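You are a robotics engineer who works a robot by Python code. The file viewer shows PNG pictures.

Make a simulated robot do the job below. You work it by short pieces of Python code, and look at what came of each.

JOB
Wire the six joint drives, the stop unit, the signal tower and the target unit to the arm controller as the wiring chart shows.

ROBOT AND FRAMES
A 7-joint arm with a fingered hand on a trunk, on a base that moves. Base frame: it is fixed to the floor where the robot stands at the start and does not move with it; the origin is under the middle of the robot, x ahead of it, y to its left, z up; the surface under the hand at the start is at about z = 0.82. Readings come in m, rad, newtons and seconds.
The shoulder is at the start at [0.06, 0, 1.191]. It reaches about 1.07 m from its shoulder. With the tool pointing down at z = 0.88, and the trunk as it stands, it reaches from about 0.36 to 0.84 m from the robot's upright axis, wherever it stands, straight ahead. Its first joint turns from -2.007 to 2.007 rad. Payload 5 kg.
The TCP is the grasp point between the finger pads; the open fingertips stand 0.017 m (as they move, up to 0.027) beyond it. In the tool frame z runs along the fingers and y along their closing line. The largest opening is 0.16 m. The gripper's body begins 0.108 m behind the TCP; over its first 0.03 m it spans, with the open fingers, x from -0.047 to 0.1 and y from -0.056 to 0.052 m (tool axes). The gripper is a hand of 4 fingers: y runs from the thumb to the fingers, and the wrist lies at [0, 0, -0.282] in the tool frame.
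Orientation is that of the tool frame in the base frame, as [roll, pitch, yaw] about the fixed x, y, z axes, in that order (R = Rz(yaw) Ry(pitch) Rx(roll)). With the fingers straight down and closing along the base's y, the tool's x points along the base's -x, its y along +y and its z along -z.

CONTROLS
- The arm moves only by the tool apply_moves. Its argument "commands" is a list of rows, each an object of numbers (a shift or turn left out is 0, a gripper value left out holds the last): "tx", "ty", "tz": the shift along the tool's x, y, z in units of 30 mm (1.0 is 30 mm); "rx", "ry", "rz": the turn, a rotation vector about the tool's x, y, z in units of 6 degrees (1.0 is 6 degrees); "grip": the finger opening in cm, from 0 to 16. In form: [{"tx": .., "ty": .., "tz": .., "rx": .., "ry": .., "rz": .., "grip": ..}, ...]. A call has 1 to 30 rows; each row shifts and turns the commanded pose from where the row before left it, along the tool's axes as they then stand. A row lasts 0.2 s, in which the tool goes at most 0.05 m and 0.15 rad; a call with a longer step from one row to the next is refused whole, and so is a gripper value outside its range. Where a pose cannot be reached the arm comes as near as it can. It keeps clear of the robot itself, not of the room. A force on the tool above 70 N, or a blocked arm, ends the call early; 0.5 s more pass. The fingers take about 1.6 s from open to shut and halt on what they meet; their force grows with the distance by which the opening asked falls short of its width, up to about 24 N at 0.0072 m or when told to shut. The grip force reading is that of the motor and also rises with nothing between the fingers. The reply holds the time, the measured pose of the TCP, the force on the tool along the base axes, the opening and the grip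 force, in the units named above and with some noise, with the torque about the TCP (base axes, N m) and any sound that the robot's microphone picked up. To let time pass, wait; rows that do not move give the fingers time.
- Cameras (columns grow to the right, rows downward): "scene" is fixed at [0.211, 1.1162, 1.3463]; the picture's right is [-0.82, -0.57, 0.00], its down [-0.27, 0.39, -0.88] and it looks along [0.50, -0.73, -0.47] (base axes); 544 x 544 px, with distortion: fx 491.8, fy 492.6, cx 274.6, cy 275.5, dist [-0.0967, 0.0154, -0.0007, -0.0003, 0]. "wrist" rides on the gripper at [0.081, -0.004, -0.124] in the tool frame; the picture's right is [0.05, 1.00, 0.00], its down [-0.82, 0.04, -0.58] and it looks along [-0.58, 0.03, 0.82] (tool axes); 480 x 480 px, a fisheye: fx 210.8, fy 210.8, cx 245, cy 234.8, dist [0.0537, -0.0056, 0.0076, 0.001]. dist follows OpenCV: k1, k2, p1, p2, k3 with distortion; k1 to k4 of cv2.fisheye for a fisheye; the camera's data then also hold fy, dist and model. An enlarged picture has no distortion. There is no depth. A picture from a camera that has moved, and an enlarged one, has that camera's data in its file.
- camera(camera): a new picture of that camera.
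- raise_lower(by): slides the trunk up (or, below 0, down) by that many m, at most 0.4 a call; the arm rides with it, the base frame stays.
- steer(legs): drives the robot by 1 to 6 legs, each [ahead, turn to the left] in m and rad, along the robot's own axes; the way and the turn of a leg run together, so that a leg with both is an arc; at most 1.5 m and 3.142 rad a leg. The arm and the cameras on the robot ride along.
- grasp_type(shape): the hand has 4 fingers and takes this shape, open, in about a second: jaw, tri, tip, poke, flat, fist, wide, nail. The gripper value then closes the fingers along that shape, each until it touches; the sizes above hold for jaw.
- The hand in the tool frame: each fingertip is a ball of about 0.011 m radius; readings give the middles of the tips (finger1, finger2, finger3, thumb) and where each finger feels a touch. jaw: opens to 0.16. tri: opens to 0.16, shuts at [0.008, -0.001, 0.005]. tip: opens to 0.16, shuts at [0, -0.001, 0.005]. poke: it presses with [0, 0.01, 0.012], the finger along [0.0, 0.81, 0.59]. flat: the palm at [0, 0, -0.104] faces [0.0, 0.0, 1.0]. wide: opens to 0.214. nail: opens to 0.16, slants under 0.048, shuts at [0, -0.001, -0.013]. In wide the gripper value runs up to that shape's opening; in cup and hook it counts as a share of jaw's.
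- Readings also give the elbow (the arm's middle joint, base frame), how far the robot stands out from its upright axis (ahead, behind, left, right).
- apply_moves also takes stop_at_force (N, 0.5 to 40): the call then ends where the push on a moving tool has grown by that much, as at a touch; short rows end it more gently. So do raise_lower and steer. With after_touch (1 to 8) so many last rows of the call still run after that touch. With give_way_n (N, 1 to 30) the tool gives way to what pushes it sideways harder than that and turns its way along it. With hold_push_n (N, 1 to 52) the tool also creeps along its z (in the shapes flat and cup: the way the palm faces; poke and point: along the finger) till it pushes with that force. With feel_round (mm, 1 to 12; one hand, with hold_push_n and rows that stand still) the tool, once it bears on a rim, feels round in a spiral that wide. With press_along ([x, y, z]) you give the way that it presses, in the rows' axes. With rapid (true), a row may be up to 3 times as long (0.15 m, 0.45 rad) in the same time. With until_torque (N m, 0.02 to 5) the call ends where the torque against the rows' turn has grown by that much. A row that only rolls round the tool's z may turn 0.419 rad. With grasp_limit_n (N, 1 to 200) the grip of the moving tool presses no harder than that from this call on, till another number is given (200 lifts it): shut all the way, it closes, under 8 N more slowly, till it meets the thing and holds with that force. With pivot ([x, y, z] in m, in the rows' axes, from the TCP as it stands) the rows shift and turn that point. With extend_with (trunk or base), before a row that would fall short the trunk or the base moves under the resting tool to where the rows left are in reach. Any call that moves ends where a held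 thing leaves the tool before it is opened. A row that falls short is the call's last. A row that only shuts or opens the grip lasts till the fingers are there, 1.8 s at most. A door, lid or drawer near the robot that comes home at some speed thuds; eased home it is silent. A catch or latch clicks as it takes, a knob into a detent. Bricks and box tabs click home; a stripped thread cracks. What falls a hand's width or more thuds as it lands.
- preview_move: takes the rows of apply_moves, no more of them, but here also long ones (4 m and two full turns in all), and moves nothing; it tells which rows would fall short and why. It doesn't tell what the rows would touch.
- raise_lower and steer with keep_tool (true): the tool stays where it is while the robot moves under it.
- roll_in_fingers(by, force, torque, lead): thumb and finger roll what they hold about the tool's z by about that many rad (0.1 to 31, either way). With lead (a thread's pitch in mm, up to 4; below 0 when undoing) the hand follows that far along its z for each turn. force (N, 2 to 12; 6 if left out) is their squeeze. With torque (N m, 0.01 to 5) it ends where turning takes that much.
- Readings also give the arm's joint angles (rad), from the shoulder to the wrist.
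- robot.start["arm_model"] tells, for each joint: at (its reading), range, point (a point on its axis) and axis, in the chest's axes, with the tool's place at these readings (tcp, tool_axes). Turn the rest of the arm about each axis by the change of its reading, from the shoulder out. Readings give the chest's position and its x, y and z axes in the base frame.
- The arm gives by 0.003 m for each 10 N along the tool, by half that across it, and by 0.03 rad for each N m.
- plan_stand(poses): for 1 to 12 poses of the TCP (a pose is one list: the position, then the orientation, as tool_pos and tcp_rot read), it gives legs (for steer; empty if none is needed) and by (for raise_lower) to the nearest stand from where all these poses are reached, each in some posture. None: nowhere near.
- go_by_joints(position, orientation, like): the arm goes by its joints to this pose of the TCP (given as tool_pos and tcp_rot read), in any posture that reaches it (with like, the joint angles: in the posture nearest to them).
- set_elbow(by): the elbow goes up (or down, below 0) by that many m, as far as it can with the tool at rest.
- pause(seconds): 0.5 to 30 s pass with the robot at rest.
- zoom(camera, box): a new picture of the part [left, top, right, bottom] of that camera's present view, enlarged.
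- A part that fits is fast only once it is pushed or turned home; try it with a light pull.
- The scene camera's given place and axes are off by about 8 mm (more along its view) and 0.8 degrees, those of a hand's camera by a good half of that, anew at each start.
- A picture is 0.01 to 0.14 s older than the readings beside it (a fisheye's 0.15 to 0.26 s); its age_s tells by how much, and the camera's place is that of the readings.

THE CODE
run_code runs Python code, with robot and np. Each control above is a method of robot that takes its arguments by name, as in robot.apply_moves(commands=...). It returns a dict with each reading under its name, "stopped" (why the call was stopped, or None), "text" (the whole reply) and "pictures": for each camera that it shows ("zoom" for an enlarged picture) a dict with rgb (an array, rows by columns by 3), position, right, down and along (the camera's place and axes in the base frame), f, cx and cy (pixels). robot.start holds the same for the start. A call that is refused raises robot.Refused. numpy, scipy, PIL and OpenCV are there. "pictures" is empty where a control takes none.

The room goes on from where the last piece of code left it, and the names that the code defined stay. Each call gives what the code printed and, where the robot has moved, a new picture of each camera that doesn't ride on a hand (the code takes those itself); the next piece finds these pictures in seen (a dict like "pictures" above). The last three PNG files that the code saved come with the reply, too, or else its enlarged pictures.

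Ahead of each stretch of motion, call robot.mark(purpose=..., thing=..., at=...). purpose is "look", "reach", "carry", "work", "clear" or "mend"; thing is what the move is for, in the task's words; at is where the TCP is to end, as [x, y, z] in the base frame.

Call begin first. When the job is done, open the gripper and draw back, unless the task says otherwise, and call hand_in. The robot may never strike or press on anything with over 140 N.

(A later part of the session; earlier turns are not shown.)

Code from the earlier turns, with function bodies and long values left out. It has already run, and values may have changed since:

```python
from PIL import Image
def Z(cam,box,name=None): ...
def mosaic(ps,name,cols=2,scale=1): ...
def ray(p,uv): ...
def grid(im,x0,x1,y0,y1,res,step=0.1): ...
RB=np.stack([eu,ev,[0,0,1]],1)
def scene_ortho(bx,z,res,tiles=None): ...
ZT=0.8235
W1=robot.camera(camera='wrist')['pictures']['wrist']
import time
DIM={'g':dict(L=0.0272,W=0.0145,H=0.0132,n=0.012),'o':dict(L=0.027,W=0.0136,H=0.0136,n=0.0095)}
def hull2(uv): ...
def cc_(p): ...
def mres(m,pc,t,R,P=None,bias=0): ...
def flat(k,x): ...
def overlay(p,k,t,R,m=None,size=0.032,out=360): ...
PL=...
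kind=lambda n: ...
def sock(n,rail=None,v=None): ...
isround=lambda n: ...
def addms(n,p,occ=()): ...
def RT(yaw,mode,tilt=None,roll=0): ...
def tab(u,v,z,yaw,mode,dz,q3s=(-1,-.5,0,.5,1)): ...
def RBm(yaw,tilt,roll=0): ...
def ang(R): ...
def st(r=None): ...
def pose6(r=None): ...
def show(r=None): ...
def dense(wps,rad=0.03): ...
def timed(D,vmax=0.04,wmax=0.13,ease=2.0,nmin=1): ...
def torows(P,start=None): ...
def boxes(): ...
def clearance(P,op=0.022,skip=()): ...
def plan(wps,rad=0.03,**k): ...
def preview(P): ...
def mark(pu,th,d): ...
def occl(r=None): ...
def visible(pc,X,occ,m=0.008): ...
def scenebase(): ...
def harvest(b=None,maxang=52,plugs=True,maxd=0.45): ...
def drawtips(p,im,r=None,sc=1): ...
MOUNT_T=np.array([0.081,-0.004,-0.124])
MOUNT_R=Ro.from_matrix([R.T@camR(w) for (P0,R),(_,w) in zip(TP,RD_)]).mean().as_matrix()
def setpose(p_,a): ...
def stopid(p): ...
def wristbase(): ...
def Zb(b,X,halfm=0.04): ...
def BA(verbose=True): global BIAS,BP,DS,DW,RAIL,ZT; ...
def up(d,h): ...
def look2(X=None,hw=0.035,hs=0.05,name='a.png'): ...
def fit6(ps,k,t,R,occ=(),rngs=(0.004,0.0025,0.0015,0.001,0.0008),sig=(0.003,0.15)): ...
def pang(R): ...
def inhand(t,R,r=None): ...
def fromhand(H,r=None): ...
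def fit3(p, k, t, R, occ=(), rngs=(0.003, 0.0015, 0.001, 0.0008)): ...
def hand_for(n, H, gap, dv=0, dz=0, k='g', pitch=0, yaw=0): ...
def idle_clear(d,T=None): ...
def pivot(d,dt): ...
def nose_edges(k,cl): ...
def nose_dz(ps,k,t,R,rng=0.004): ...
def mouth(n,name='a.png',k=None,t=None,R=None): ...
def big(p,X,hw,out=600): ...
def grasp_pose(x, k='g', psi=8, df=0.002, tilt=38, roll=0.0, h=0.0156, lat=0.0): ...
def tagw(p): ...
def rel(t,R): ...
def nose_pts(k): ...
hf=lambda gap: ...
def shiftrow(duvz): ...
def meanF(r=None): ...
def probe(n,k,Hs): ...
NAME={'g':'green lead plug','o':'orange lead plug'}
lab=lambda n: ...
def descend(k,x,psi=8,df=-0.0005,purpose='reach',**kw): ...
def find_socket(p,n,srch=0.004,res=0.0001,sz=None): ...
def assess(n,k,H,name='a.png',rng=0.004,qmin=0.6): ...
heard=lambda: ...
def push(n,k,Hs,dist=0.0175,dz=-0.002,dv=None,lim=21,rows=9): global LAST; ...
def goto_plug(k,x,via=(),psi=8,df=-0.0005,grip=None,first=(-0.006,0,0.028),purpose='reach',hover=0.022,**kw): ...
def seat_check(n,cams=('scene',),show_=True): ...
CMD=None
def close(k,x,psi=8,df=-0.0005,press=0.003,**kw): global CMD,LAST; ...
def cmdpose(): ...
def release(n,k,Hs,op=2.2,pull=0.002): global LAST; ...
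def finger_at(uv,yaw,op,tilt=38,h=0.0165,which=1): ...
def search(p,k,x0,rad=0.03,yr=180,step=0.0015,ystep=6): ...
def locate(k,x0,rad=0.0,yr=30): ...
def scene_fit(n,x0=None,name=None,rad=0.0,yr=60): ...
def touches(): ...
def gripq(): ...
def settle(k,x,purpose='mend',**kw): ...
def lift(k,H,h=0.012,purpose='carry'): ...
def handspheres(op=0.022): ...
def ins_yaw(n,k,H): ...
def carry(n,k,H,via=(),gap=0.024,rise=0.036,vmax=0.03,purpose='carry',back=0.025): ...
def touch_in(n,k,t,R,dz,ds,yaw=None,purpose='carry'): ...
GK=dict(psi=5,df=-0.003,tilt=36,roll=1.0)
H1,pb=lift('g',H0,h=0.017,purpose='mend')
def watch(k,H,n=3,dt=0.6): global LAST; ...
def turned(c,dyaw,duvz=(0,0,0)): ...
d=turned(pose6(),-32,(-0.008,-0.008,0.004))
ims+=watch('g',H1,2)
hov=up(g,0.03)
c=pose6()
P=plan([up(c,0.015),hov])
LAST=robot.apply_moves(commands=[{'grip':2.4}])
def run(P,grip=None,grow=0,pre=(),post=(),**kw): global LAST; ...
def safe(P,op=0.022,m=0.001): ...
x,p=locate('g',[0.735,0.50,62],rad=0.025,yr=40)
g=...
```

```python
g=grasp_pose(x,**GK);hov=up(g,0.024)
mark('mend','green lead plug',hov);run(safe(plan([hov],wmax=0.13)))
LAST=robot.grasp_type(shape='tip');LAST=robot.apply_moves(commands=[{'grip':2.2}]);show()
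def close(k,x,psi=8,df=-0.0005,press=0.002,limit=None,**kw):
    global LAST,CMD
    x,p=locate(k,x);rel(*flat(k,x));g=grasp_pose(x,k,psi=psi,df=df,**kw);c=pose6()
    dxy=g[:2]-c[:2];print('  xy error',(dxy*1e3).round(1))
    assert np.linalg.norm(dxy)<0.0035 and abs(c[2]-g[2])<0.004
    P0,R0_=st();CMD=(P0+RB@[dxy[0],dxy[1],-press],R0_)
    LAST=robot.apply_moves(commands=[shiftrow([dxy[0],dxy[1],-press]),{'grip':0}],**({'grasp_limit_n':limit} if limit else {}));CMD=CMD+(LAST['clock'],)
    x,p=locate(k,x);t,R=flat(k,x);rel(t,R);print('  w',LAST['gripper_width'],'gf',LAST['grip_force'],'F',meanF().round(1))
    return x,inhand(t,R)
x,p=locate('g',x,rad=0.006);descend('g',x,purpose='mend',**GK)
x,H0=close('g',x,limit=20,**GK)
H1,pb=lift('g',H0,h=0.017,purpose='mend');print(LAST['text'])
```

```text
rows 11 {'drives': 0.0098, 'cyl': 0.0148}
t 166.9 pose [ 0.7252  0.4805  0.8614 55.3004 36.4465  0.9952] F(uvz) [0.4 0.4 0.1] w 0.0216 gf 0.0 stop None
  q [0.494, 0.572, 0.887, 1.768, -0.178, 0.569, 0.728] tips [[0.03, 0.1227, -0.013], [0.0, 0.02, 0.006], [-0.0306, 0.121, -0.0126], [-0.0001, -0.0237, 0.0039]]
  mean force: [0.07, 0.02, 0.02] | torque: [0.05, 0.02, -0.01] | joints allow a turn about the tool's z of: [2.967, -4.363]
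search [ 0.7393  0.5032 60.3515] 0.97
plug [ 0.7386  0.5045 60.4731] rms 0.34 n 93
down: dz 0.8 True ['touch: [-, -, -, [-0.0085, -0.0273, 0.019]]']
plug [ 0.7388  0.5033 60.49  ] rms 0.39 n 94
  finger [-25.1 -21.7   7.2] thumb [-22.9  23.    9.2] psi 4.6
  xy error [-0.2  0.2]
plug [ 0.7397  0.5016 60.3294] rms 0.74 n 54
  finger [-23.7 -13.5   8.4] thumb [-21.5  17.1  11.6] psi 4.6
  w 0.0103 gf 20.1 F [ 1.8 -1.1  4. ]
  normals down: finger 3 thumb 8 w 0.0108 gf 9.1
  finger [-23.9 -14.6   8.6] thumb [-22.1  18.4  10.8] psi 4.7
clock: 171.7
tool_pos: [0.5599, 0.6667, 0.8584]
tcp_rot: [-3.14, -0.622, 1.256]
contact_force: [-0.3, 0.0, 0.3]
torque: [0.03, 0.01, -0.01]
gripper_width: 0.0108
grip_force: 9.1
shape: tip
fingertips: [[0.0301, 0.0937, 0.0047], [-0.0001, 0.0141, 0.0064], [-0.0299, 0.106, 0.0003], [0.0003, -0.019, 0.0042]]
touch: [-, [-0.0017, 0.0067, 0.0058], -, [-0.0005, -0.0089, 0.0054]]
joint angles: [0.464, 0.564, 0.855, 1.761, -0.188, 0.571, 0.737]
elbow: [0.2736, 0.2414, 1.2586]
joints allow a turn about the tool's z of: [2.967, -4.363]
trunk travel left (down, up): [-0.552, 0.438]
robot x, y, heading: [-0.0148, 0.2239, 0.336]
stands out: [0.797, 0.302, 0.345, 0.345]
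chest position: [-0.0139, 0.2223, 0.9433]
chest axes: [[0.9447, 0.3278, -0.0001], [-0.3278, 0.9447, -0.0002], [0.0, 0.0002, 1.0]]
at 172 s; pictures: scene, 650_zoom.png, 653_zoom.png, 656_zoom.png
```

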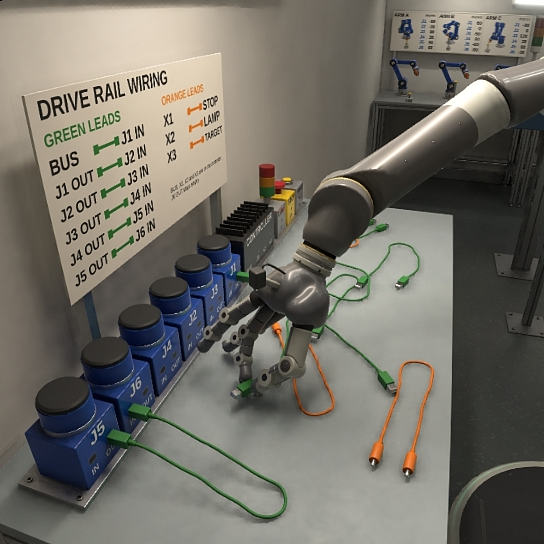

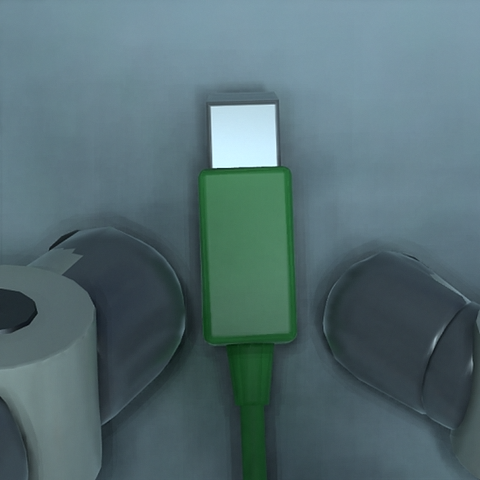

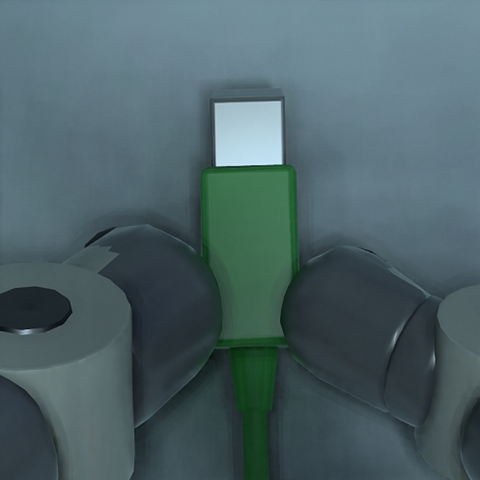

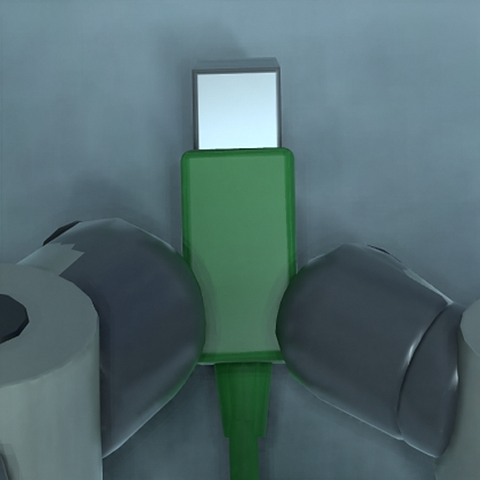

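```python
def sight(n,k,H,hm=0.052):
    # one quick picture with plug and socket; returns in-hand pose and the socket's offset in the readings
    t,R=fromhand(H);P0,Rt=st();b=dict(W1);b['position']=P0+Rt@MOUNT_T;b['right'],b['down'],b['along']=(Rt@MOUNT_R).T;b['cam']='wrist'
    pw=Zb(b,0.5*(t-R[:,0]*0.02+sock(n)),hm);t,R,m=fit3(pw,k,t,R,occl(),rngs=(0.002,0.001))
    o=find_socket(pw,n,0.004,res=0.0002,sz=0.007);ds=np.zeros(3)
    if o['q']>0.6:
        dr=RB.T@ray(cc_(pw),o['uv'])[0];s=-dr[0]/dr[2];f=o['dz']/(1+s*s)   # split between depth and height
        ds=np.array([f*s*1.0+0,o['dv']+f*s*dr[1]/dr[0],0.0]);ds[0]=o['dz']*s*0.7
    return inhand(t,R),ds,o,pw,m
def enter(n,k,H,ds,yaw=None,purpose='carry',over=0.0022,limit=200,vmax=0.014):
    yaw=ins_yaw(n,k,H) if yaw is None else yaw;L=DIM[k]['n'];bar=L-0.0027 if k=='g' else L-0.002
    hf=lambda gap:hand_for(n,H,gap-ds[0],dv=ds[1],dz=ds[2],k=k,yaw=yaw)
    P=np.r_[plan([hf(L+0.011),hf(L+0.007)],vmax=vmax,wmax=0.13,rad=0.004,ease=1),[hf(L+0.004),hf(L+0.001),hf(L-0.002),hf(bar-over)]]
    mark(purpose,NAME[k]+' to '+lab(n),hf(bar));run(P,grasp_limit_n=limit);return P,yaw
def stage(n,k,H,yaw,gap,dv=0.0):
    d=hand_for(n,H,gap,k=k,dv=dv);return turned(d,yaw)
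n='J4O';d=stage(n,'g',H1,20,0.056,dv=0.004);c=pose6()
P=safe(plan([c+[0.004,0,0.022,-6,0,0],d],rad=0.02,vmax=0.02,wmax=0.11),0.01)
P2=timed(dense([d,hand_for(n,H1,0.0234,yaw=-3)]),0.014);print(clearance(P2,0.01))
mark('carry','green lead plug to J4 OUT',d);run(P,grasp_limit_n=200);t0=time.time();ck=LAST['clock']
H2,ds,o,pw,m=sight(n,'g',H1);t1=time.time();print('q %.2f'%o['q'],o['dv'],o['dz'],ds,len(m['I']),t1-t0,H2[0]-H1[0],touches())
assert o['q']>0.6 and len(m['I'])>20
P,yw=enter(n,'g',H2,ds);print(ck,LAST['clock'],len(P),yw)
Hs=H2;probe(n,'g',Hs);gripq();mouth(n,'b.png');mosaic([pw,o['im']],'a.png')
```

```text
rows 9 {'table': 0.0124, 'drives': 0.0193}
{'drives': 0.0199}
q 0.93 -0.0002 0.0036000000000000003 [ 0.0014 -0.0003  0.    ] 57 1.9350547790527344 [-0.  0. -0.] [None, [-0.0013, 0.0063, 0.0063], None, [-0.0004, -0.0099, 0.006]]
173.9 176.2 9 -2.515455285285298
[0.822  0.475  0.8792] F [-7.   1.5  0.8] gf 24.4 w 0.0111 slip [0. 0. 0.] gap 10.6 ['torque: [-0.02, 0.05, -0.01]', 'touch: [-, [-0.0007, 0.0055, 0.0059], -, [-0.0014, -0.0091, 0.0064]]']
  normals down: finger 8 thumb 15 w 0.0111 gf 24.4
at 177 s; pictures: scene, b.png, a.png
```

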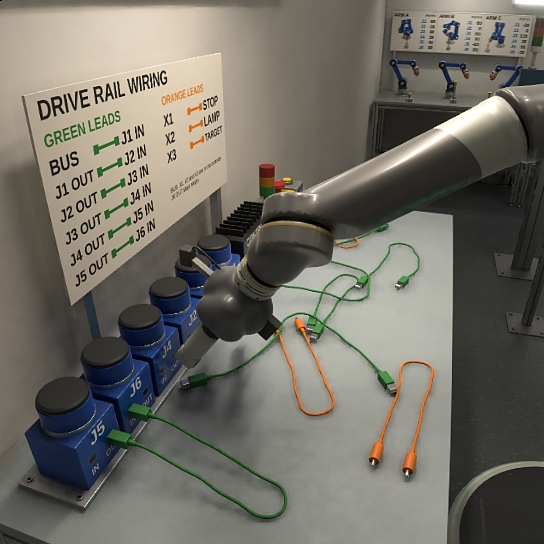

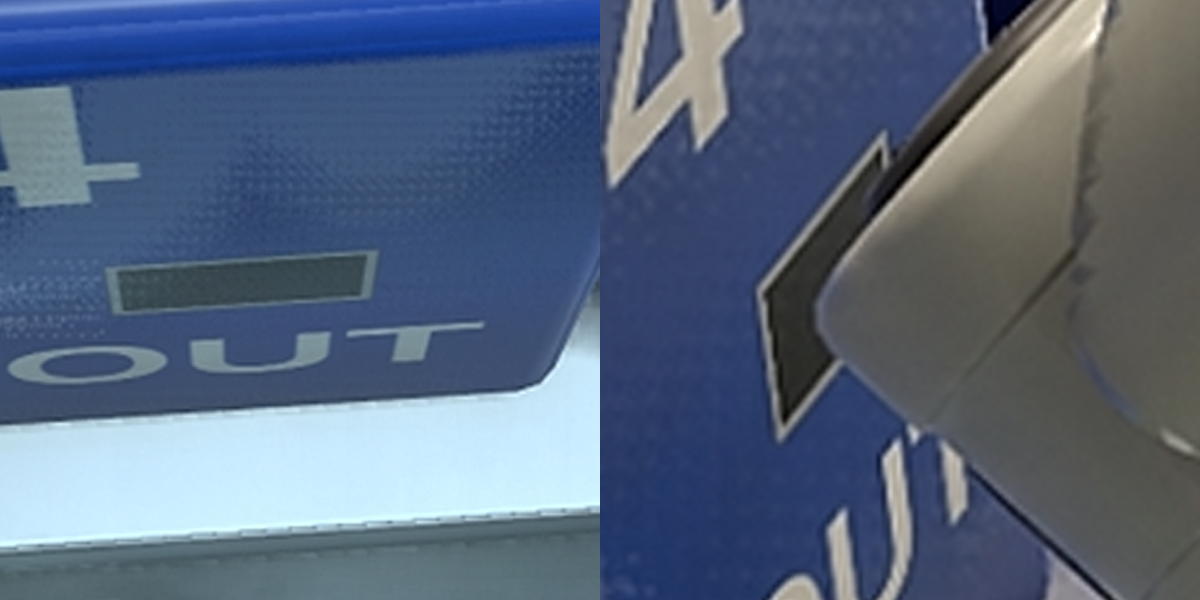

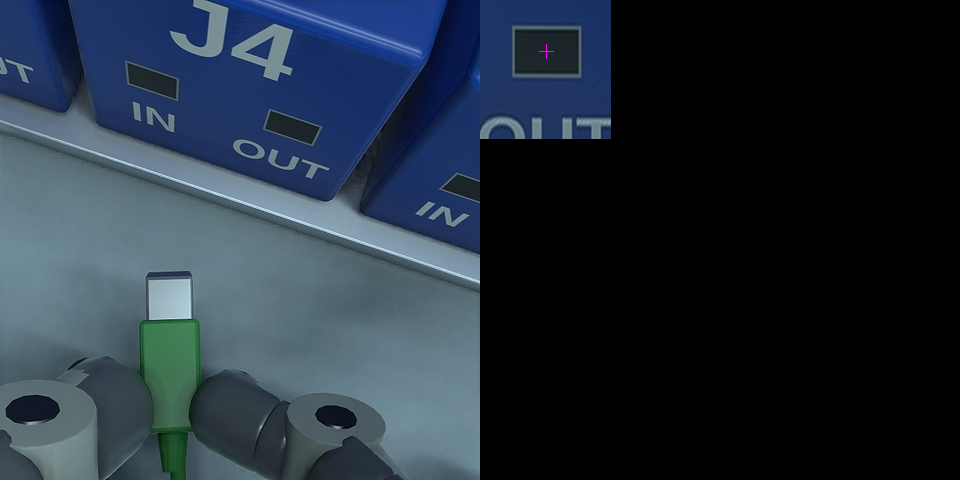

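```python
LAST=robot.pause(seconds=0.5);show()
x=scene_fit('G2a2',[0.82,0.49,50],rad=0.02,yr=40,name='a.png');PL['G2a2']=x
Z('scene',[220,270,420,470],'b.png')
```

```text
t 177.5 pose [ 0.8248  0.4718  0.8789 -6.7252 35.8676  0.2597] F(uvz) [-0.4  0.4  0.2] w 0.0 gf 24.6 stop None
  q [-0.51, 0.578, -0.138, 1.457, -0.621, 0.716, 2.257] tips [[0.0297, 0.1206, -0.0122], [-0.0002, 0.0056, 0.0053], [-0.0295, 0.1181, -0.009], [0.0, -0.0121, 0.0031]]
  mean force: [-0.01, -0.31, -0.58] | torque: [-0.01, -0.01, 0.01]
search [ 0.8315  0.4835 40.    ] 0.91
G2a2 scene [ 0.8322  0.4856 41.6637] rms 0.59 82 of 117 was [ 0.7393  0.5017 60.3515]
at 177 s; pictures: scene, a.png, b.png
```

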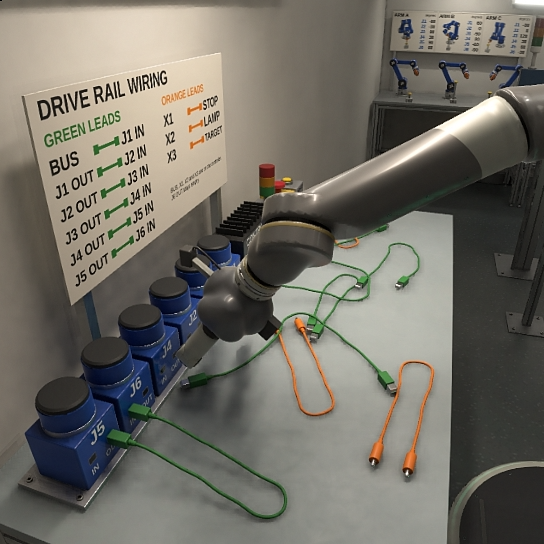

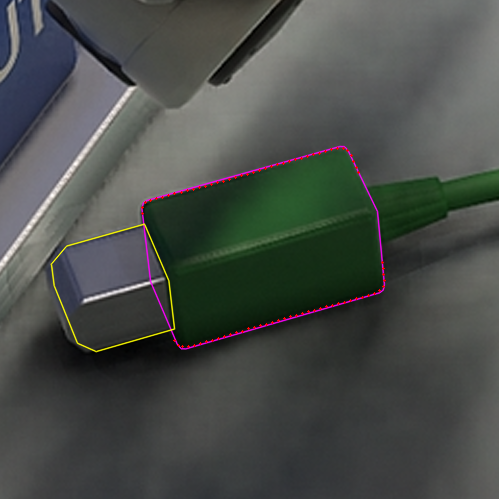

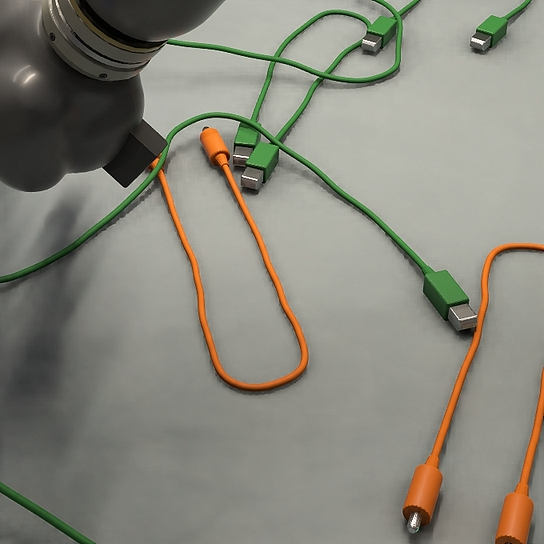

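```python
import inspect
bx=(0.42,0.90,-0.36,0.76)
im=scene_ortho(bx,ZT+0.007,0.0007)
Image.fromarray(grid(im,*bx,0.0007)).save('ov.png')
r=robot.camera(camera='wrist');Image.fromarray(r['pictures']['wrist']['rgb']).resize((960,960)).save('w.png')
r=robot.camera(camera='scene');Image.fromarray(r['pictures']['scene']['rgb']).resize((1088,1088)).save('s.png')
show()
print(LAST['text'])
```

```text
t 177.5 pose [ 0.8248  0.4718  0.8789 -6.7252 35.8676  0.2597] F(uvz) [-0.4  0.4  0.2] w 0.0 gf 24.6 stop None
  q [-0.51, 0.578, -0.138, 1.457, -0.621, 0.716, 2.257] tips [[0.0297, 0.1206, -0.0122], [-0.0002, 0.0056, 0.0053], [-0.0295, 0.1181, -0.009], [0.0, -0.0121, 0.0031]]
  mean force: [-0.01, -0.31, -0.58] | torque: [-0.01, -0.01, 0.01]
clock: 177.5
tool_pos: [0.655, 0.6884, 0.8789]
tcp_rot: [-3.136, -0.626, 0.17]
contact_force: [-0.5, 0.3, 0.2]
mean force: [-0.01, -0.31, -0.58]
torque: [-0.01, -0.01, 0.01]
gripper_width: 0.0
grip_force: 24.6
shape: tip
fingertips: [[0.0297, 0.1206, -0.0122], [-0.0002, 0.0056, 0.0053], [-0.0295, 0.1181, -0.009], [0.0, -0.0121, 0.0031]]
joint angles: [-0.51, 0.578, -0.138, 1.457, -0.621, 0.716, 2.257]
elbow: [0.2091, 0.4199, 1.2444]
trunk travel left (down, up): [-0.552, 0.438]
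robot x, y, heading: [-0.0147, 0.2239, 0.336]
stands out: [0.809, 0.302, 0.345, 0.345]
chest position: [-0.0136, 0.2233, 0.9417]
chest axes: [[0.9448, 0.3277, -0.0001], [-0.3277, 0.9448, -0.0002], [0.0, 0.0002, 1.0]]
at 177 s; pictures: ov.png, w.png, s.png
```

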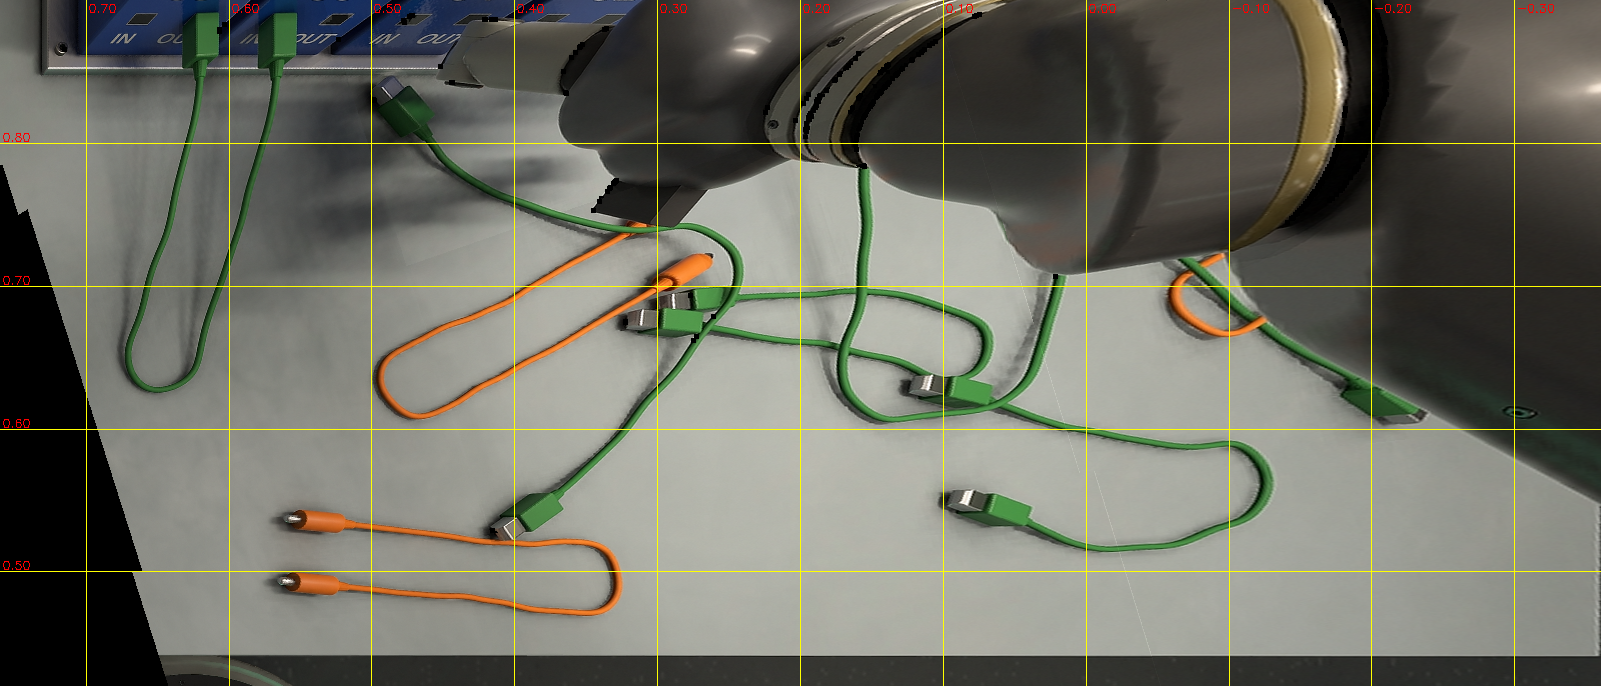

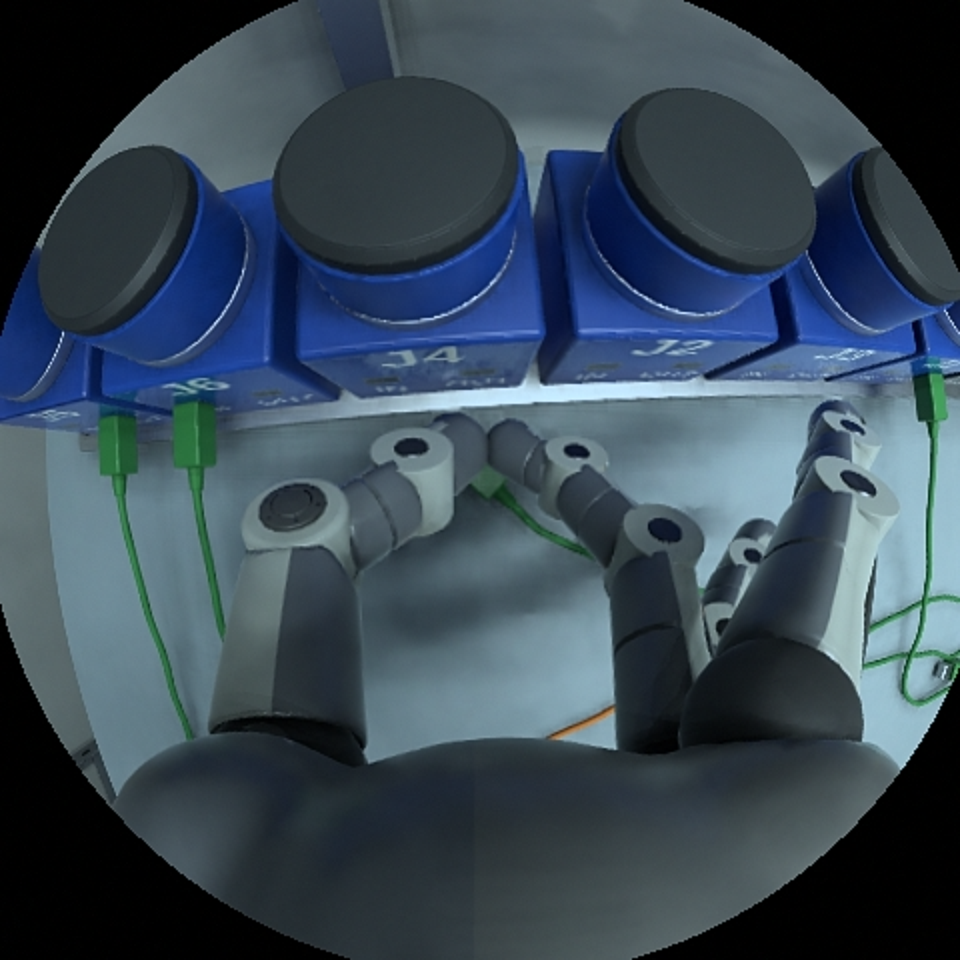

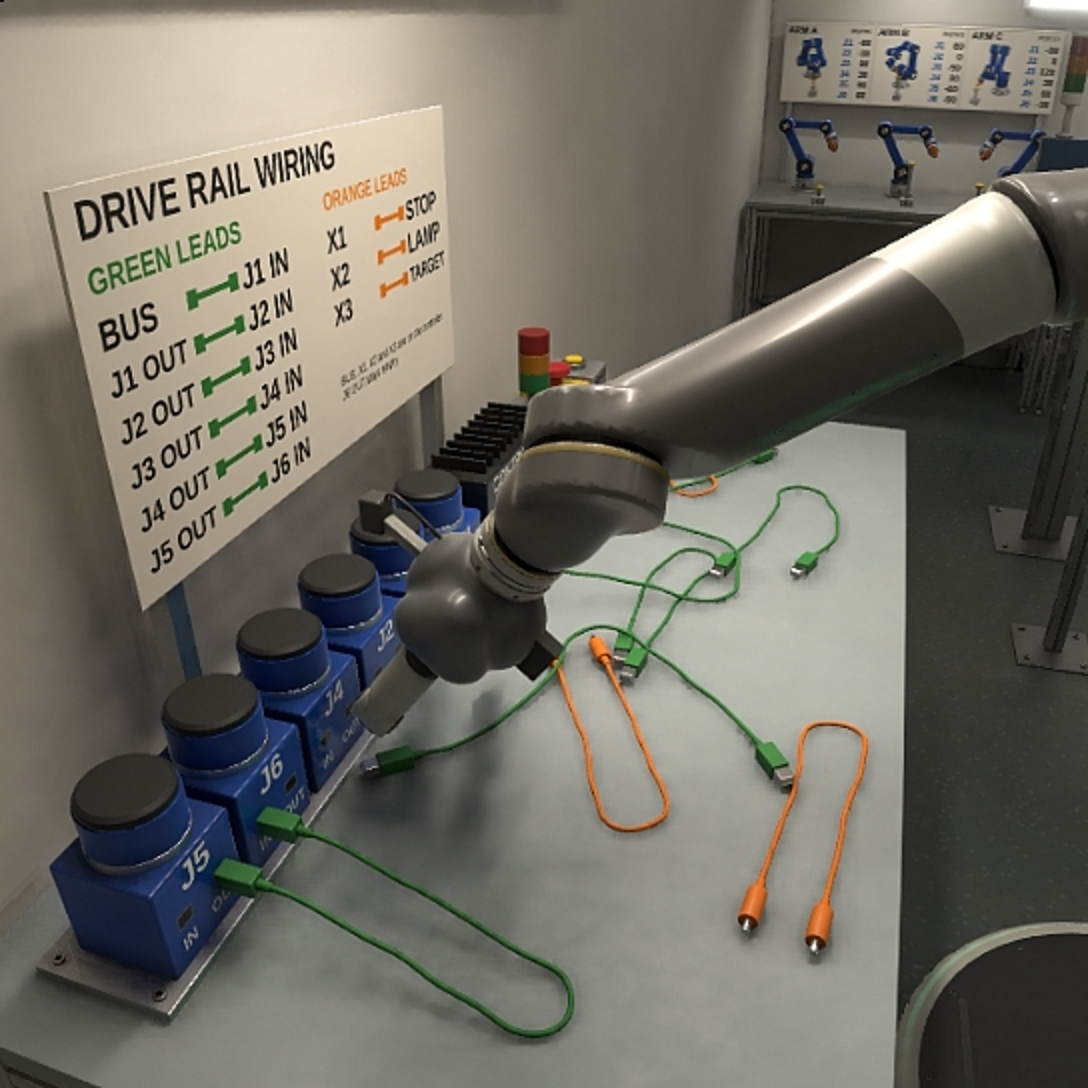

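```python
x=np.array(PL['G2a2']);u,v,a=x
def axes2(a): a=np.radians(a);ex=np.array([np.cos(a),np.sin(a)]);return ex,np.array([-ex[1],ex[0]])
ex,ey=axes2(a);Pv=np.array([u,v]);OP=0.034;hh=0.0175
f0=Pv-0.0235*ex-0.0225*ey
A0=finger_at(f0,-1,OP,tilt=36,h=hh);W_=[]
for s in np.linspace(0,1,6)[1:]:
    e1,e2=axes2(a+(14-a)*s);W_.append(finger_at(Pv-np.array([0.002,0])*s-0.0235*e1-0.0178*e2,-1+6*s,OP,tilt=36,h=hh))
P=np.r_[plan([up(A0,0.022),A0],vmax=0.01,rad=0.008),timed(dense([A0]+W_,0.004),vmax=0.004,ease=1)]
print(len(P),clearance(P,OP),[idle_clear(d,np.array([[0.03,0.124,-0.014]]))[0].round(3) for d in P]);print(P[[0,-8,-1]])
assert min(idle_clear(d,np.array([[0.03,0.124,-0.014]]))[0] for d in P)>0.001
mark('mend','green lead plug',P[-1]);run(P,grip=OP*100,stop_at_force=5.0);show()
x,p=locate('g',[0.83,0.488,22],rad=0.012);rel(*flat('g',x));g=grasp_pose(x,**GK);print(g-pose6(),idle_clear(g,np.array([[0.03,0.124,-0.014]])))
look2(hw=0.045);
```

```text
14 {'table': 0.0046, 'plate': 0.0095, 'drives': 0.0078, 'cyl': 0.0128} [np.float64(0.019), np.float64(0.015), np.float64(0.009), np.float64(0.007), np.float64(0.007), np.float64(0.007), np.float64(0.007), np.float64(0.008), np.float64(0.01), np.float64(0.012), np.float64(0.013), np.float64(0.014), np.float64(0.015), np.float64(0.015)]
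[[ 0.8251  0.4731  0.8765 -5.9017 35.8866  0.2223]
 [ 0.8266  0.4808  0.8405 -1.     36.      0.    ]
 [ 0.8059  0.4898  0.8405  5.     36.      0.    ]]
t 181.2 pose [ 0.8067  0.4894  0.8418  4.7954 35.9818  0.0275] F(uvz) [-1.  -0.2  0.4] w 0.034 gf 0.0 stop None
  q [-0.449, 0.557, -0.059, 1.592, -0.574, 0.504, 2.164] tips [[0.0296, 0.1241, -0.0149], [0.0007, 0.0277, 0.0057], [-0.0301, 0.1244, -0.0159], [-0.0001, -0.03, 0.0034]]
  torque: [-0.01, 0.01, 0.03] | joints allow a turn about the tool's z of: [2.269, -5.411]
search [ 0.818   0.4895 40.    ] 0.97
plug [ 0.8197  0.4904 40.9171] rms 0.46 n 79
  finger [-23.6 -16.9  11.2] thumb [ 8.8 30.9 12.6] psi 36.1
[-0.0074 -0.0165 -0.0037 31.1218  0.0182  0.9725] (np.float64(-0.03768088709741223), array([0.8854, 0.3816, 0.8649]))
at 181 s; pictures: scene, a.png
```

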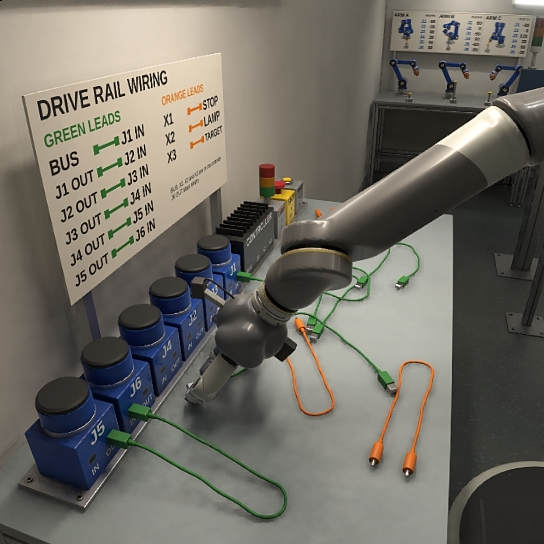

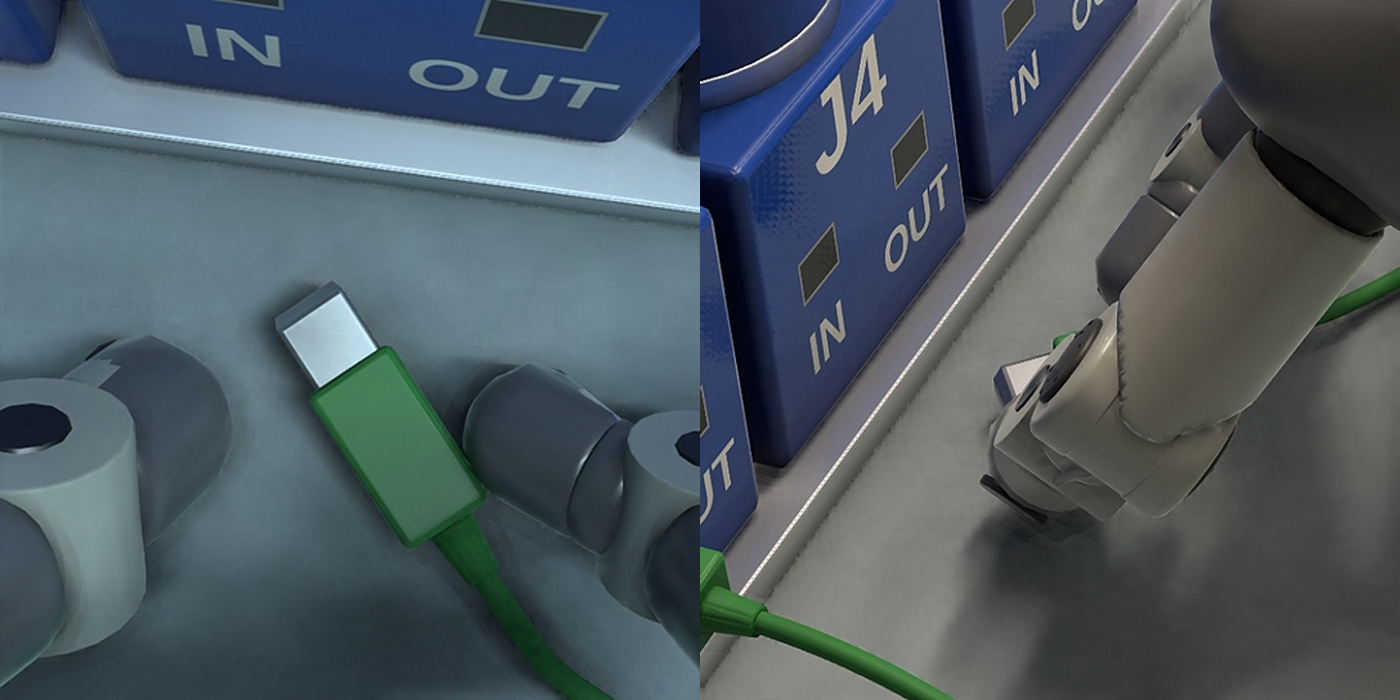

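```python
P0,Rt=st();f0=(RB.T@(P0+Rt@np.array([0,0.0105+OP/2,0.0059])))[:2];fe=np.array([0.744,0.494]);W_=[]
for s in np.linspace(0,1,9)[1:]:
    f=f0+(fe-f0)*s+np.array([0.3,0.95])*0.003*np.sin(np.pi*s);W_.append(finger_at(f,5+(56-5)*s**1.3,OP,tilt=36,h=hh))
P=timed(dense([pose6()]+W_,0.004),vmax=0.008,ease=1)
print(len(P),clearance(P,OP),[float(idle_clear(d,np.array([[0.03,0.124,-0.014]]))[0].round(3)) for d in P])
mark('mend','green lead plug',P[-1]);run(P,stop_at_force=5.0);show()
x,p=locate('g',[0.74,0.522,58],rad=0.02);rel(*flat('g',x));g=grasp_pose(x,**GK);print(g-pose6(),idle_clear(g,np.array([[0.03,0.124,-0.014]])))
look2(hw=0.045);
```

```text
13 {'table': 0.0046, 'drives': 0.0139, 'cyl': 0.0189} [0.015, 0.017, 0.017, 0.017, 0.016, 0.016, 0.015, 0.014, 0.014, 0.014, 0.015, 0.016, 0.017]
t 185.7 pose [ 0.7205  0.5078  0.8404 55.5768 36.0963 -0.0274] F(uvz) [1.2 0.3 2.7] w 0.0344 gf 0.1 stop stopped in row 13: the force on the tool changed by as much as was asked; the commanded pose now lies on the row's line, as far along as the tool got
  q [0.459, 0.628, 0.929, 1.787, -0.38, 0.497, 0.953] tips [[0.0296, 0.1241, -0.0149], [0.0007, 0.0277, 0.0057], [-0.0301, 0.1244, -0.0159], [-0.0001, -0.03, 0.0034]]
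  torque: [0.06, 0.05, -0.03] | touch: [-, -, -, [-0.0077, -0.0343, 0.0194]] | joints allow a turn about the tool's z of: [3.142, -4.538] | stopped in row 13: the force on the tool changed by as much as was asked; the commanded pose now lies on the row's line, as far along as the tool got
search [ 0.735  0.52  70.   ] 0.92
plug [ 0.7368  0.5189 67.8871] rms 0.50 n 76
  finger [-18.5 -17.    9.9] thumb [-8.1 39.8 11.2] psi 12.3
[ 0.006  -0.0137 -0.0023  7.3104 -0.0963  1.0274] (np.float64(0.00297902169293297), array([0.8447, 0.4517, 0.8649]))
at 186 s; pictures: scene, a.png
```

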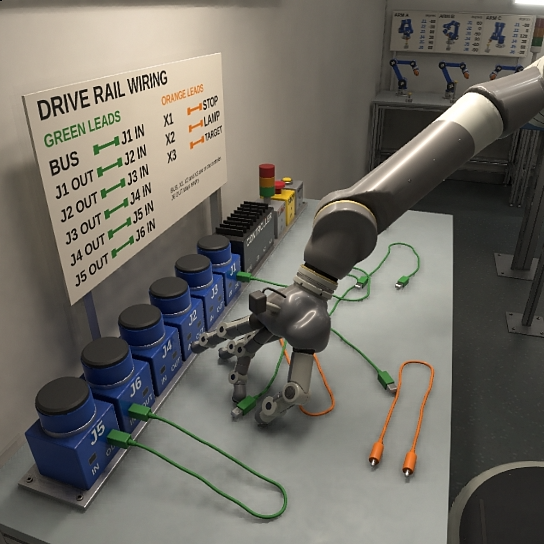

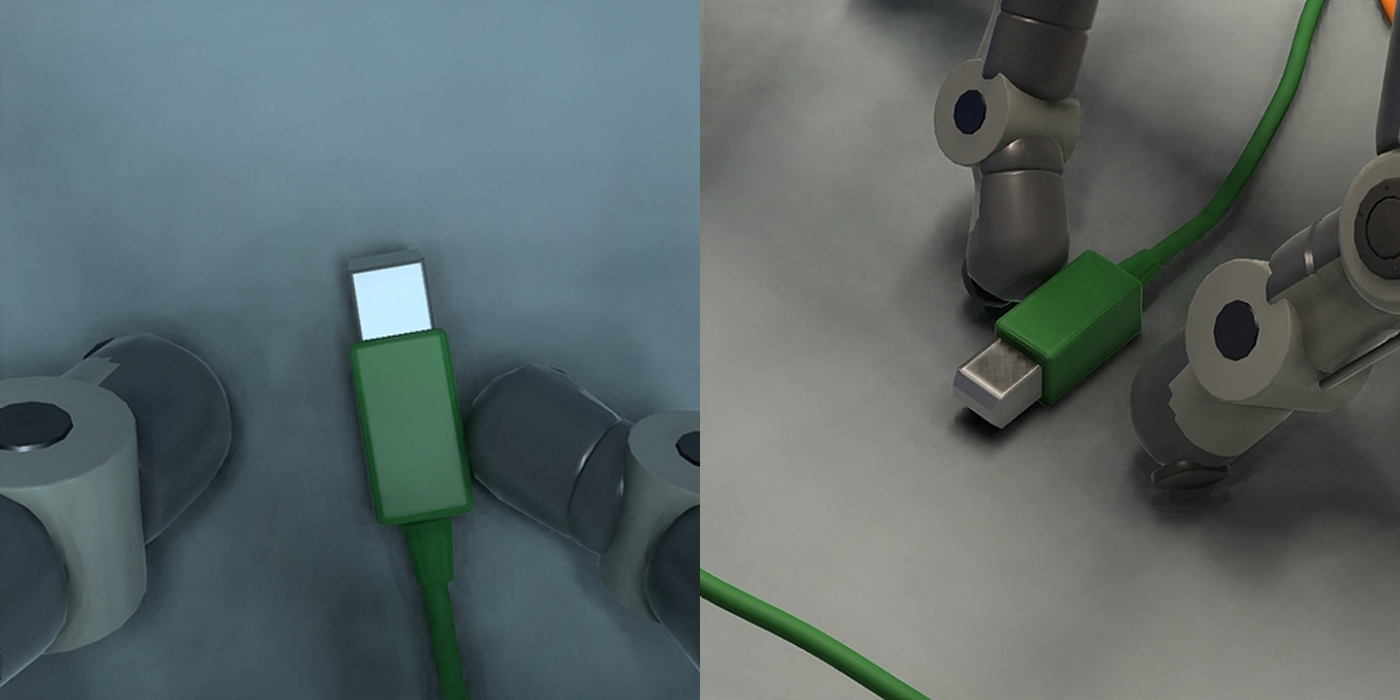

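```python
g=grasp_pose(x,**GK);mark('mend','green lead plug',g)
run(plan([up(g,0.0045)],vmax=0.006,ease=1),grip=2.2,grow=2)
x,p=locate('g',x,rad=0.006);settle('g',x,**GK)
x,H0=close('g',x,press=0.002,limit=7,**GK)
H1,pb=lift('g',H0,h=0.017,purpose='mend');print(LAST['text'])
Image.fromarray(pb['rgb']).save('a.png')
```

```text
search [ 0.7323  0.5159 67.8871] 0.98
plug [ 0.7341  0.5165 68.3485] rms 0.33 n 93
down: dz 1.5 [None, None, None, None]
plug [ 0.7357  0.5184 68.314 ] rms 0.40 n 94
  finger [-25.  -19.4   7.9] thumb [-22.7  25.6  11. ] psi 4.7
  xy error [ 1.3 -0.3]
plug [ 0.7355  0.5166 67.7664] rms 1.12 n 60
  finger [-22.1 -15.4   7.5] thumb [-21.7  18.5   9.4] psi 4.2
  w 0.0104 gf 7.0 F [ 0.1 -0.2  6.4]
  normals down: finger 1 thumb 13 w 0.0105 gf 2.6
  finger [-22.9 -15.6   7.2] thumb [-20.5  18.6   9.6] psi 4.9
clock: 190.9
tool_pos: [0.5569, 0.6789, 0.8552]
tcp_rot: [-3.123, -0.63, 1.387]
contact_force: [-0.3, -0.8, 0.3]
torque: [0.02, 0.0, -0.05]
gripper_width: 0.0105
grip_force: 2.6
shape: tip
fingertips: [[0.0294, 0.0994, 0.0018], [-0.0003, 0.0151, 0.0064], [-0.0298, 0.104, -0.0002], [0.0004, -0.0192, 0.0046]]
touch: [-, [-0.001, 0.0055, 0.0063], -, [-0.0012, -0.0091, 0.0062]]
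joint angles: [0.555, 0.716, 1.031, 1.693, -0.403, 0.682, 0.702]
elbow: [0.3122, 0.2184, 1.2223]
joints allow a turn about the tool's z of: [3.142, -4.189]
trunk travel left (down, up): [-0.553, 0.437]
robot x, y, heading: [-0.0147, 0.2239, 0.336]
stands out: [0.806, 0.302, 0.345, 0.345]
chest position: [-0.0135, 0.223, 0.9435]
chest axes: [[0.9448, 0.3277, -0.0001], [-0.3277, 0.9448, -0.0001], [0.0001, 0.0002, 1.0]]
at 191 s; pictures: scene, a.png
```

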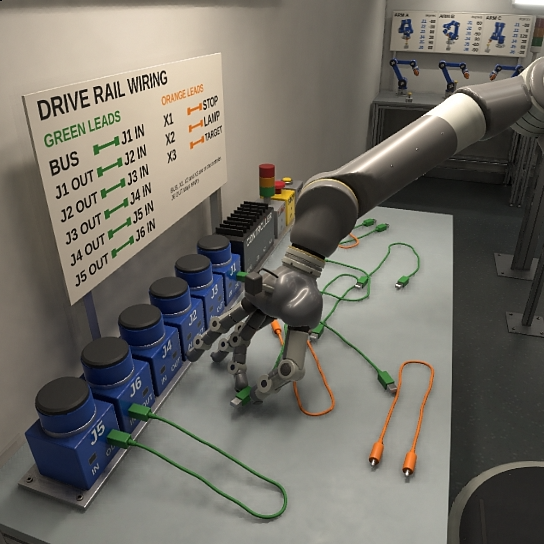

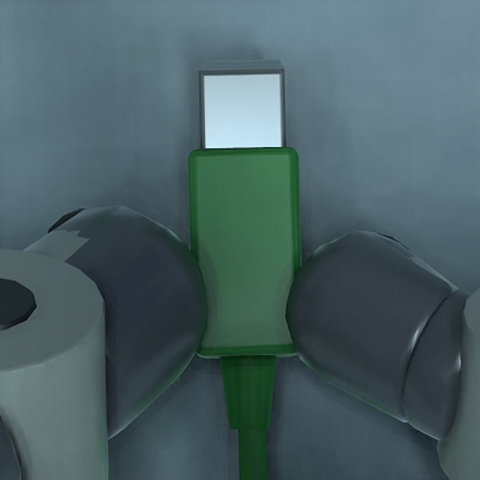

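```python
def plug_in(n,k,H,ds,yaw=None,over=0.011,dz=-0.0018,rows=8,vmax=0.014,**kw):
    # approach, press home and unload in a single call
    yaw=ins_yaw(n,k,H) if yaw is None else yaw;L=DIM[k]['n'];bar=L-0.0027 if k=='g' else L-0.002
    hf=lambda gap,z=0:hand_for(n,H,gap-ds[0],dv=ds[1],dz=ds[2]+z,k=k,yaw=yaw)
    g=np.linspace(bar-0.001,-over,rows+1)[1:];zz=dz*np.minimum(1,np.arange(1,rows+1)/(rows/2))
    P=np.r_[plan([hf(L+0.011),hf(L+0.007)],vmax=vmax,wmax=0.13,rad=0.004,ease=1),[hf(L+0.004),hf(L+0.001),hf(L-0.0015),hf(bar-0.001)],
            [hf(a,b) for a,b in zip(g,zz)],[hf(-over,dz),hf(-over,dz),hf(-over/2,dz*0.7),hf(0.0,dz*0.3)]]
    assert len(P)<=30
    mark('work',NAME[k]+' into '+lab(n),hf(0));run(P,**kw);return P,yaw
n='J4O';d=stage(n,'g',H1,20,0.056,dv=0.004);c=pose6()
P=safe(plan([c+[0.004,0,0.022,-6,0,0],d],rad=0.02,vmax=0.02,wmax=0.11),0.01)
P2=timed(dense([d,hand_for(n,H1,0.0234,yaw=-3)]),0.014);print(clearance(P2,0.01),ins_yaw(n,'g',H1))
mark('carry','green lead plug to J4 OUT',d);run(P,post=[{'tx':0}]*2,grasp_limit_n=200);t0=time.time();ck=LAST['clock'];L1=LAST
H2,ds,o,pw,m=sight(n,'g',H1);t1=time.time();print('q %.2f'%o['q'],o['dv'],o['dz'],ds,len(m['I']),t1-t0,H2[0]-H1[0],touches(),LAST['grip_force'],LAST['fingertips'])
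assert o['q']>0.6 and len(m['I'])>20
P,yw=plug_in(n,'g',H2,ds);print(ck,LAST['clock'],len(P),yw)
Hs=H2;probe(n,'g',Hs);gripq();mouth(n,'b.png');mosaic([pw,o['im']],'a.png')
```

```text
rows 10 {'table': 0.008, 'drives': 0.015, 'cyl': 0.02}
{'drives': 0.0191} -2.7457513066557193
q 0.93 0.002 -0.0008 [-0.0003  0.002   0.    ] 57 1.706639051437378 [-0.0001  0.0005 -0.0001] [None, [-0.0006, 0.006, 0.006], None, [-0.0016, -0.0085, 0.0072]] 10.8 [[0.0291, 0.0937, 0.0047], [-0.0001, 0.0139, 0.006], [-0.03, 0.0942, 0.006], [-0.0006, -0.0184, 0.0048]]
193.8 198.4 21 -3.0599254155969526
[0.8344 0.476  0.8795] F [-0.1  1.8  0.8] gf 10.6 w 0.0111 slip [-1.   0.1 -0. ] gap 0.5 ['torque: [0.04, 0.0, 0.0]', 'touch: [-, [-0.001, 0.0081, 0.0054], -, [-0.0007, -0.0086, 0.0067]]', 'heard: snap']
  normals down: finger -0 thumb 23 w 0.0111 gf 10.6
at 198 s; pictures: scene, b.png, a.png
```

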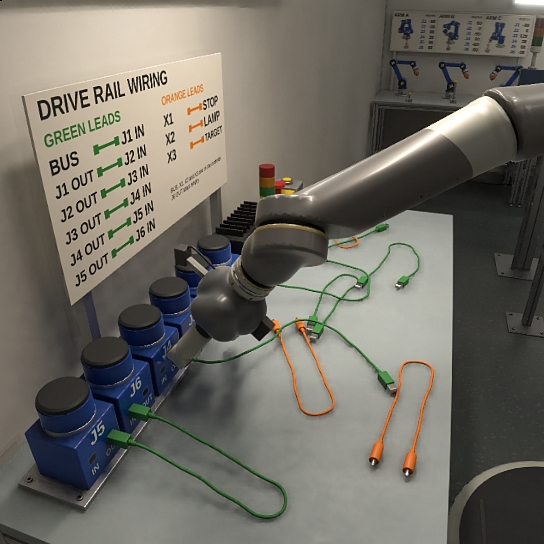

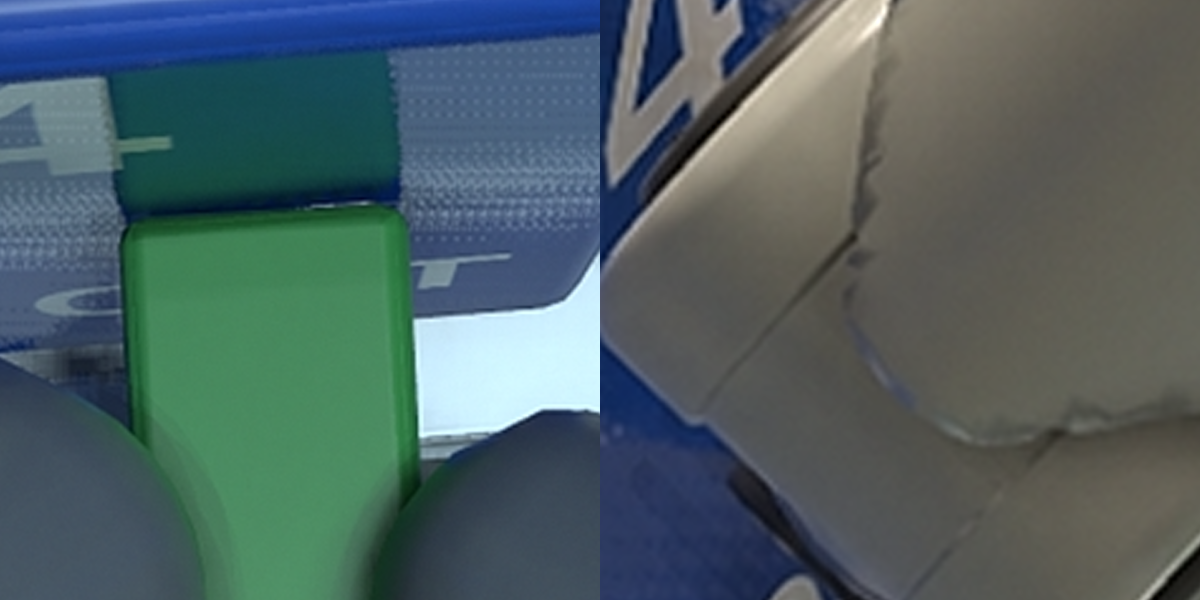

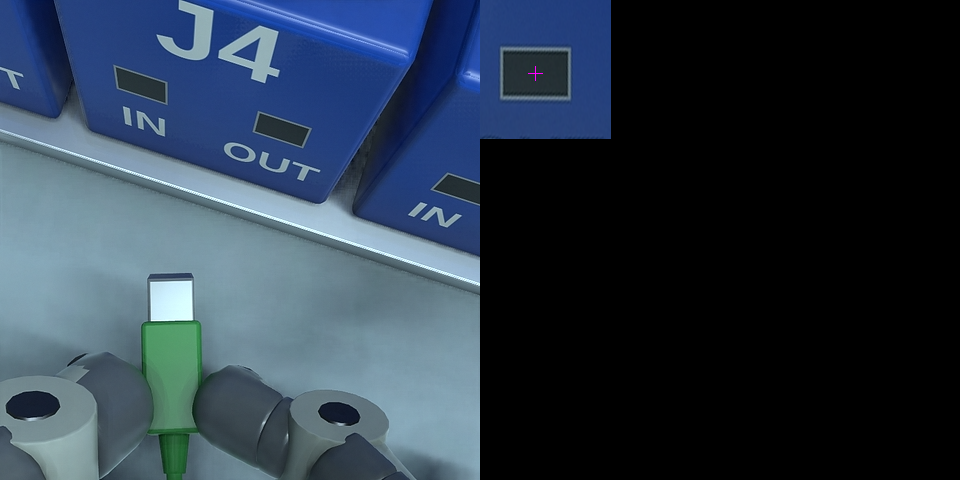

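```python
bx=(0.44,0.80,0.12,0.62)
im=scene_ortho(bx,ZT+0.007,0.0004,tiles=[(l,t,l+100,t+100) for l in range(230,440,80) for t in range(230,480,80)])
Image.fromarray(grid(im,*bx,0.0004,0.05)).save('ov.png')
x=scene_fit('G2b',[0.532,0.392,122],rad=0.015,yr=30,name='a.png');PL['G2b']=x
g=grasp_pose(x,**GK);print(g)
def tipsat(g,op=0.022):
    R=RB.T@RBm(*g[3:]);return {n:(g[:3]+R@np.array(t)-[0,0,ZT]).round(4) for n,t in dict(f=[0,0.0105+op/2,0.006],th=[0,-0.0132-op/2,0.0044],nail=[-0.0076,-0.0175-op/2,0.02],i1=[0.03,0.123,-0.014],i3=[-0.03,0.123,-0.014],i3h=[-0.03,0.094,0.005]).items()}
print(tipsat(g))
```

```text
Traceback (most recent call last):
  File "code82", line 2, in <module>
    im=scene_ortho(bx,ZT+0.007,0.0004,tiles=[(l,t,l+100,t+100) for l in range(230,440,80) for t in range(230,480,80)])
  File "code7", line 18, in scene_ortho
    p=corr(Z('scene',t),DS);p['rgb']=np.maximum(p['rgb'],1)
           ~^^^^^^^^^^^
  File "code2", line 4, in Z
    r=robot.zoom(camera=cam,box=[int(b) for b in box])
Refused: 570 is not a number from 0 to 544
at 198 s; pictures: 728_zoom.png, 729_zoom.png, 730_zoom.png
```

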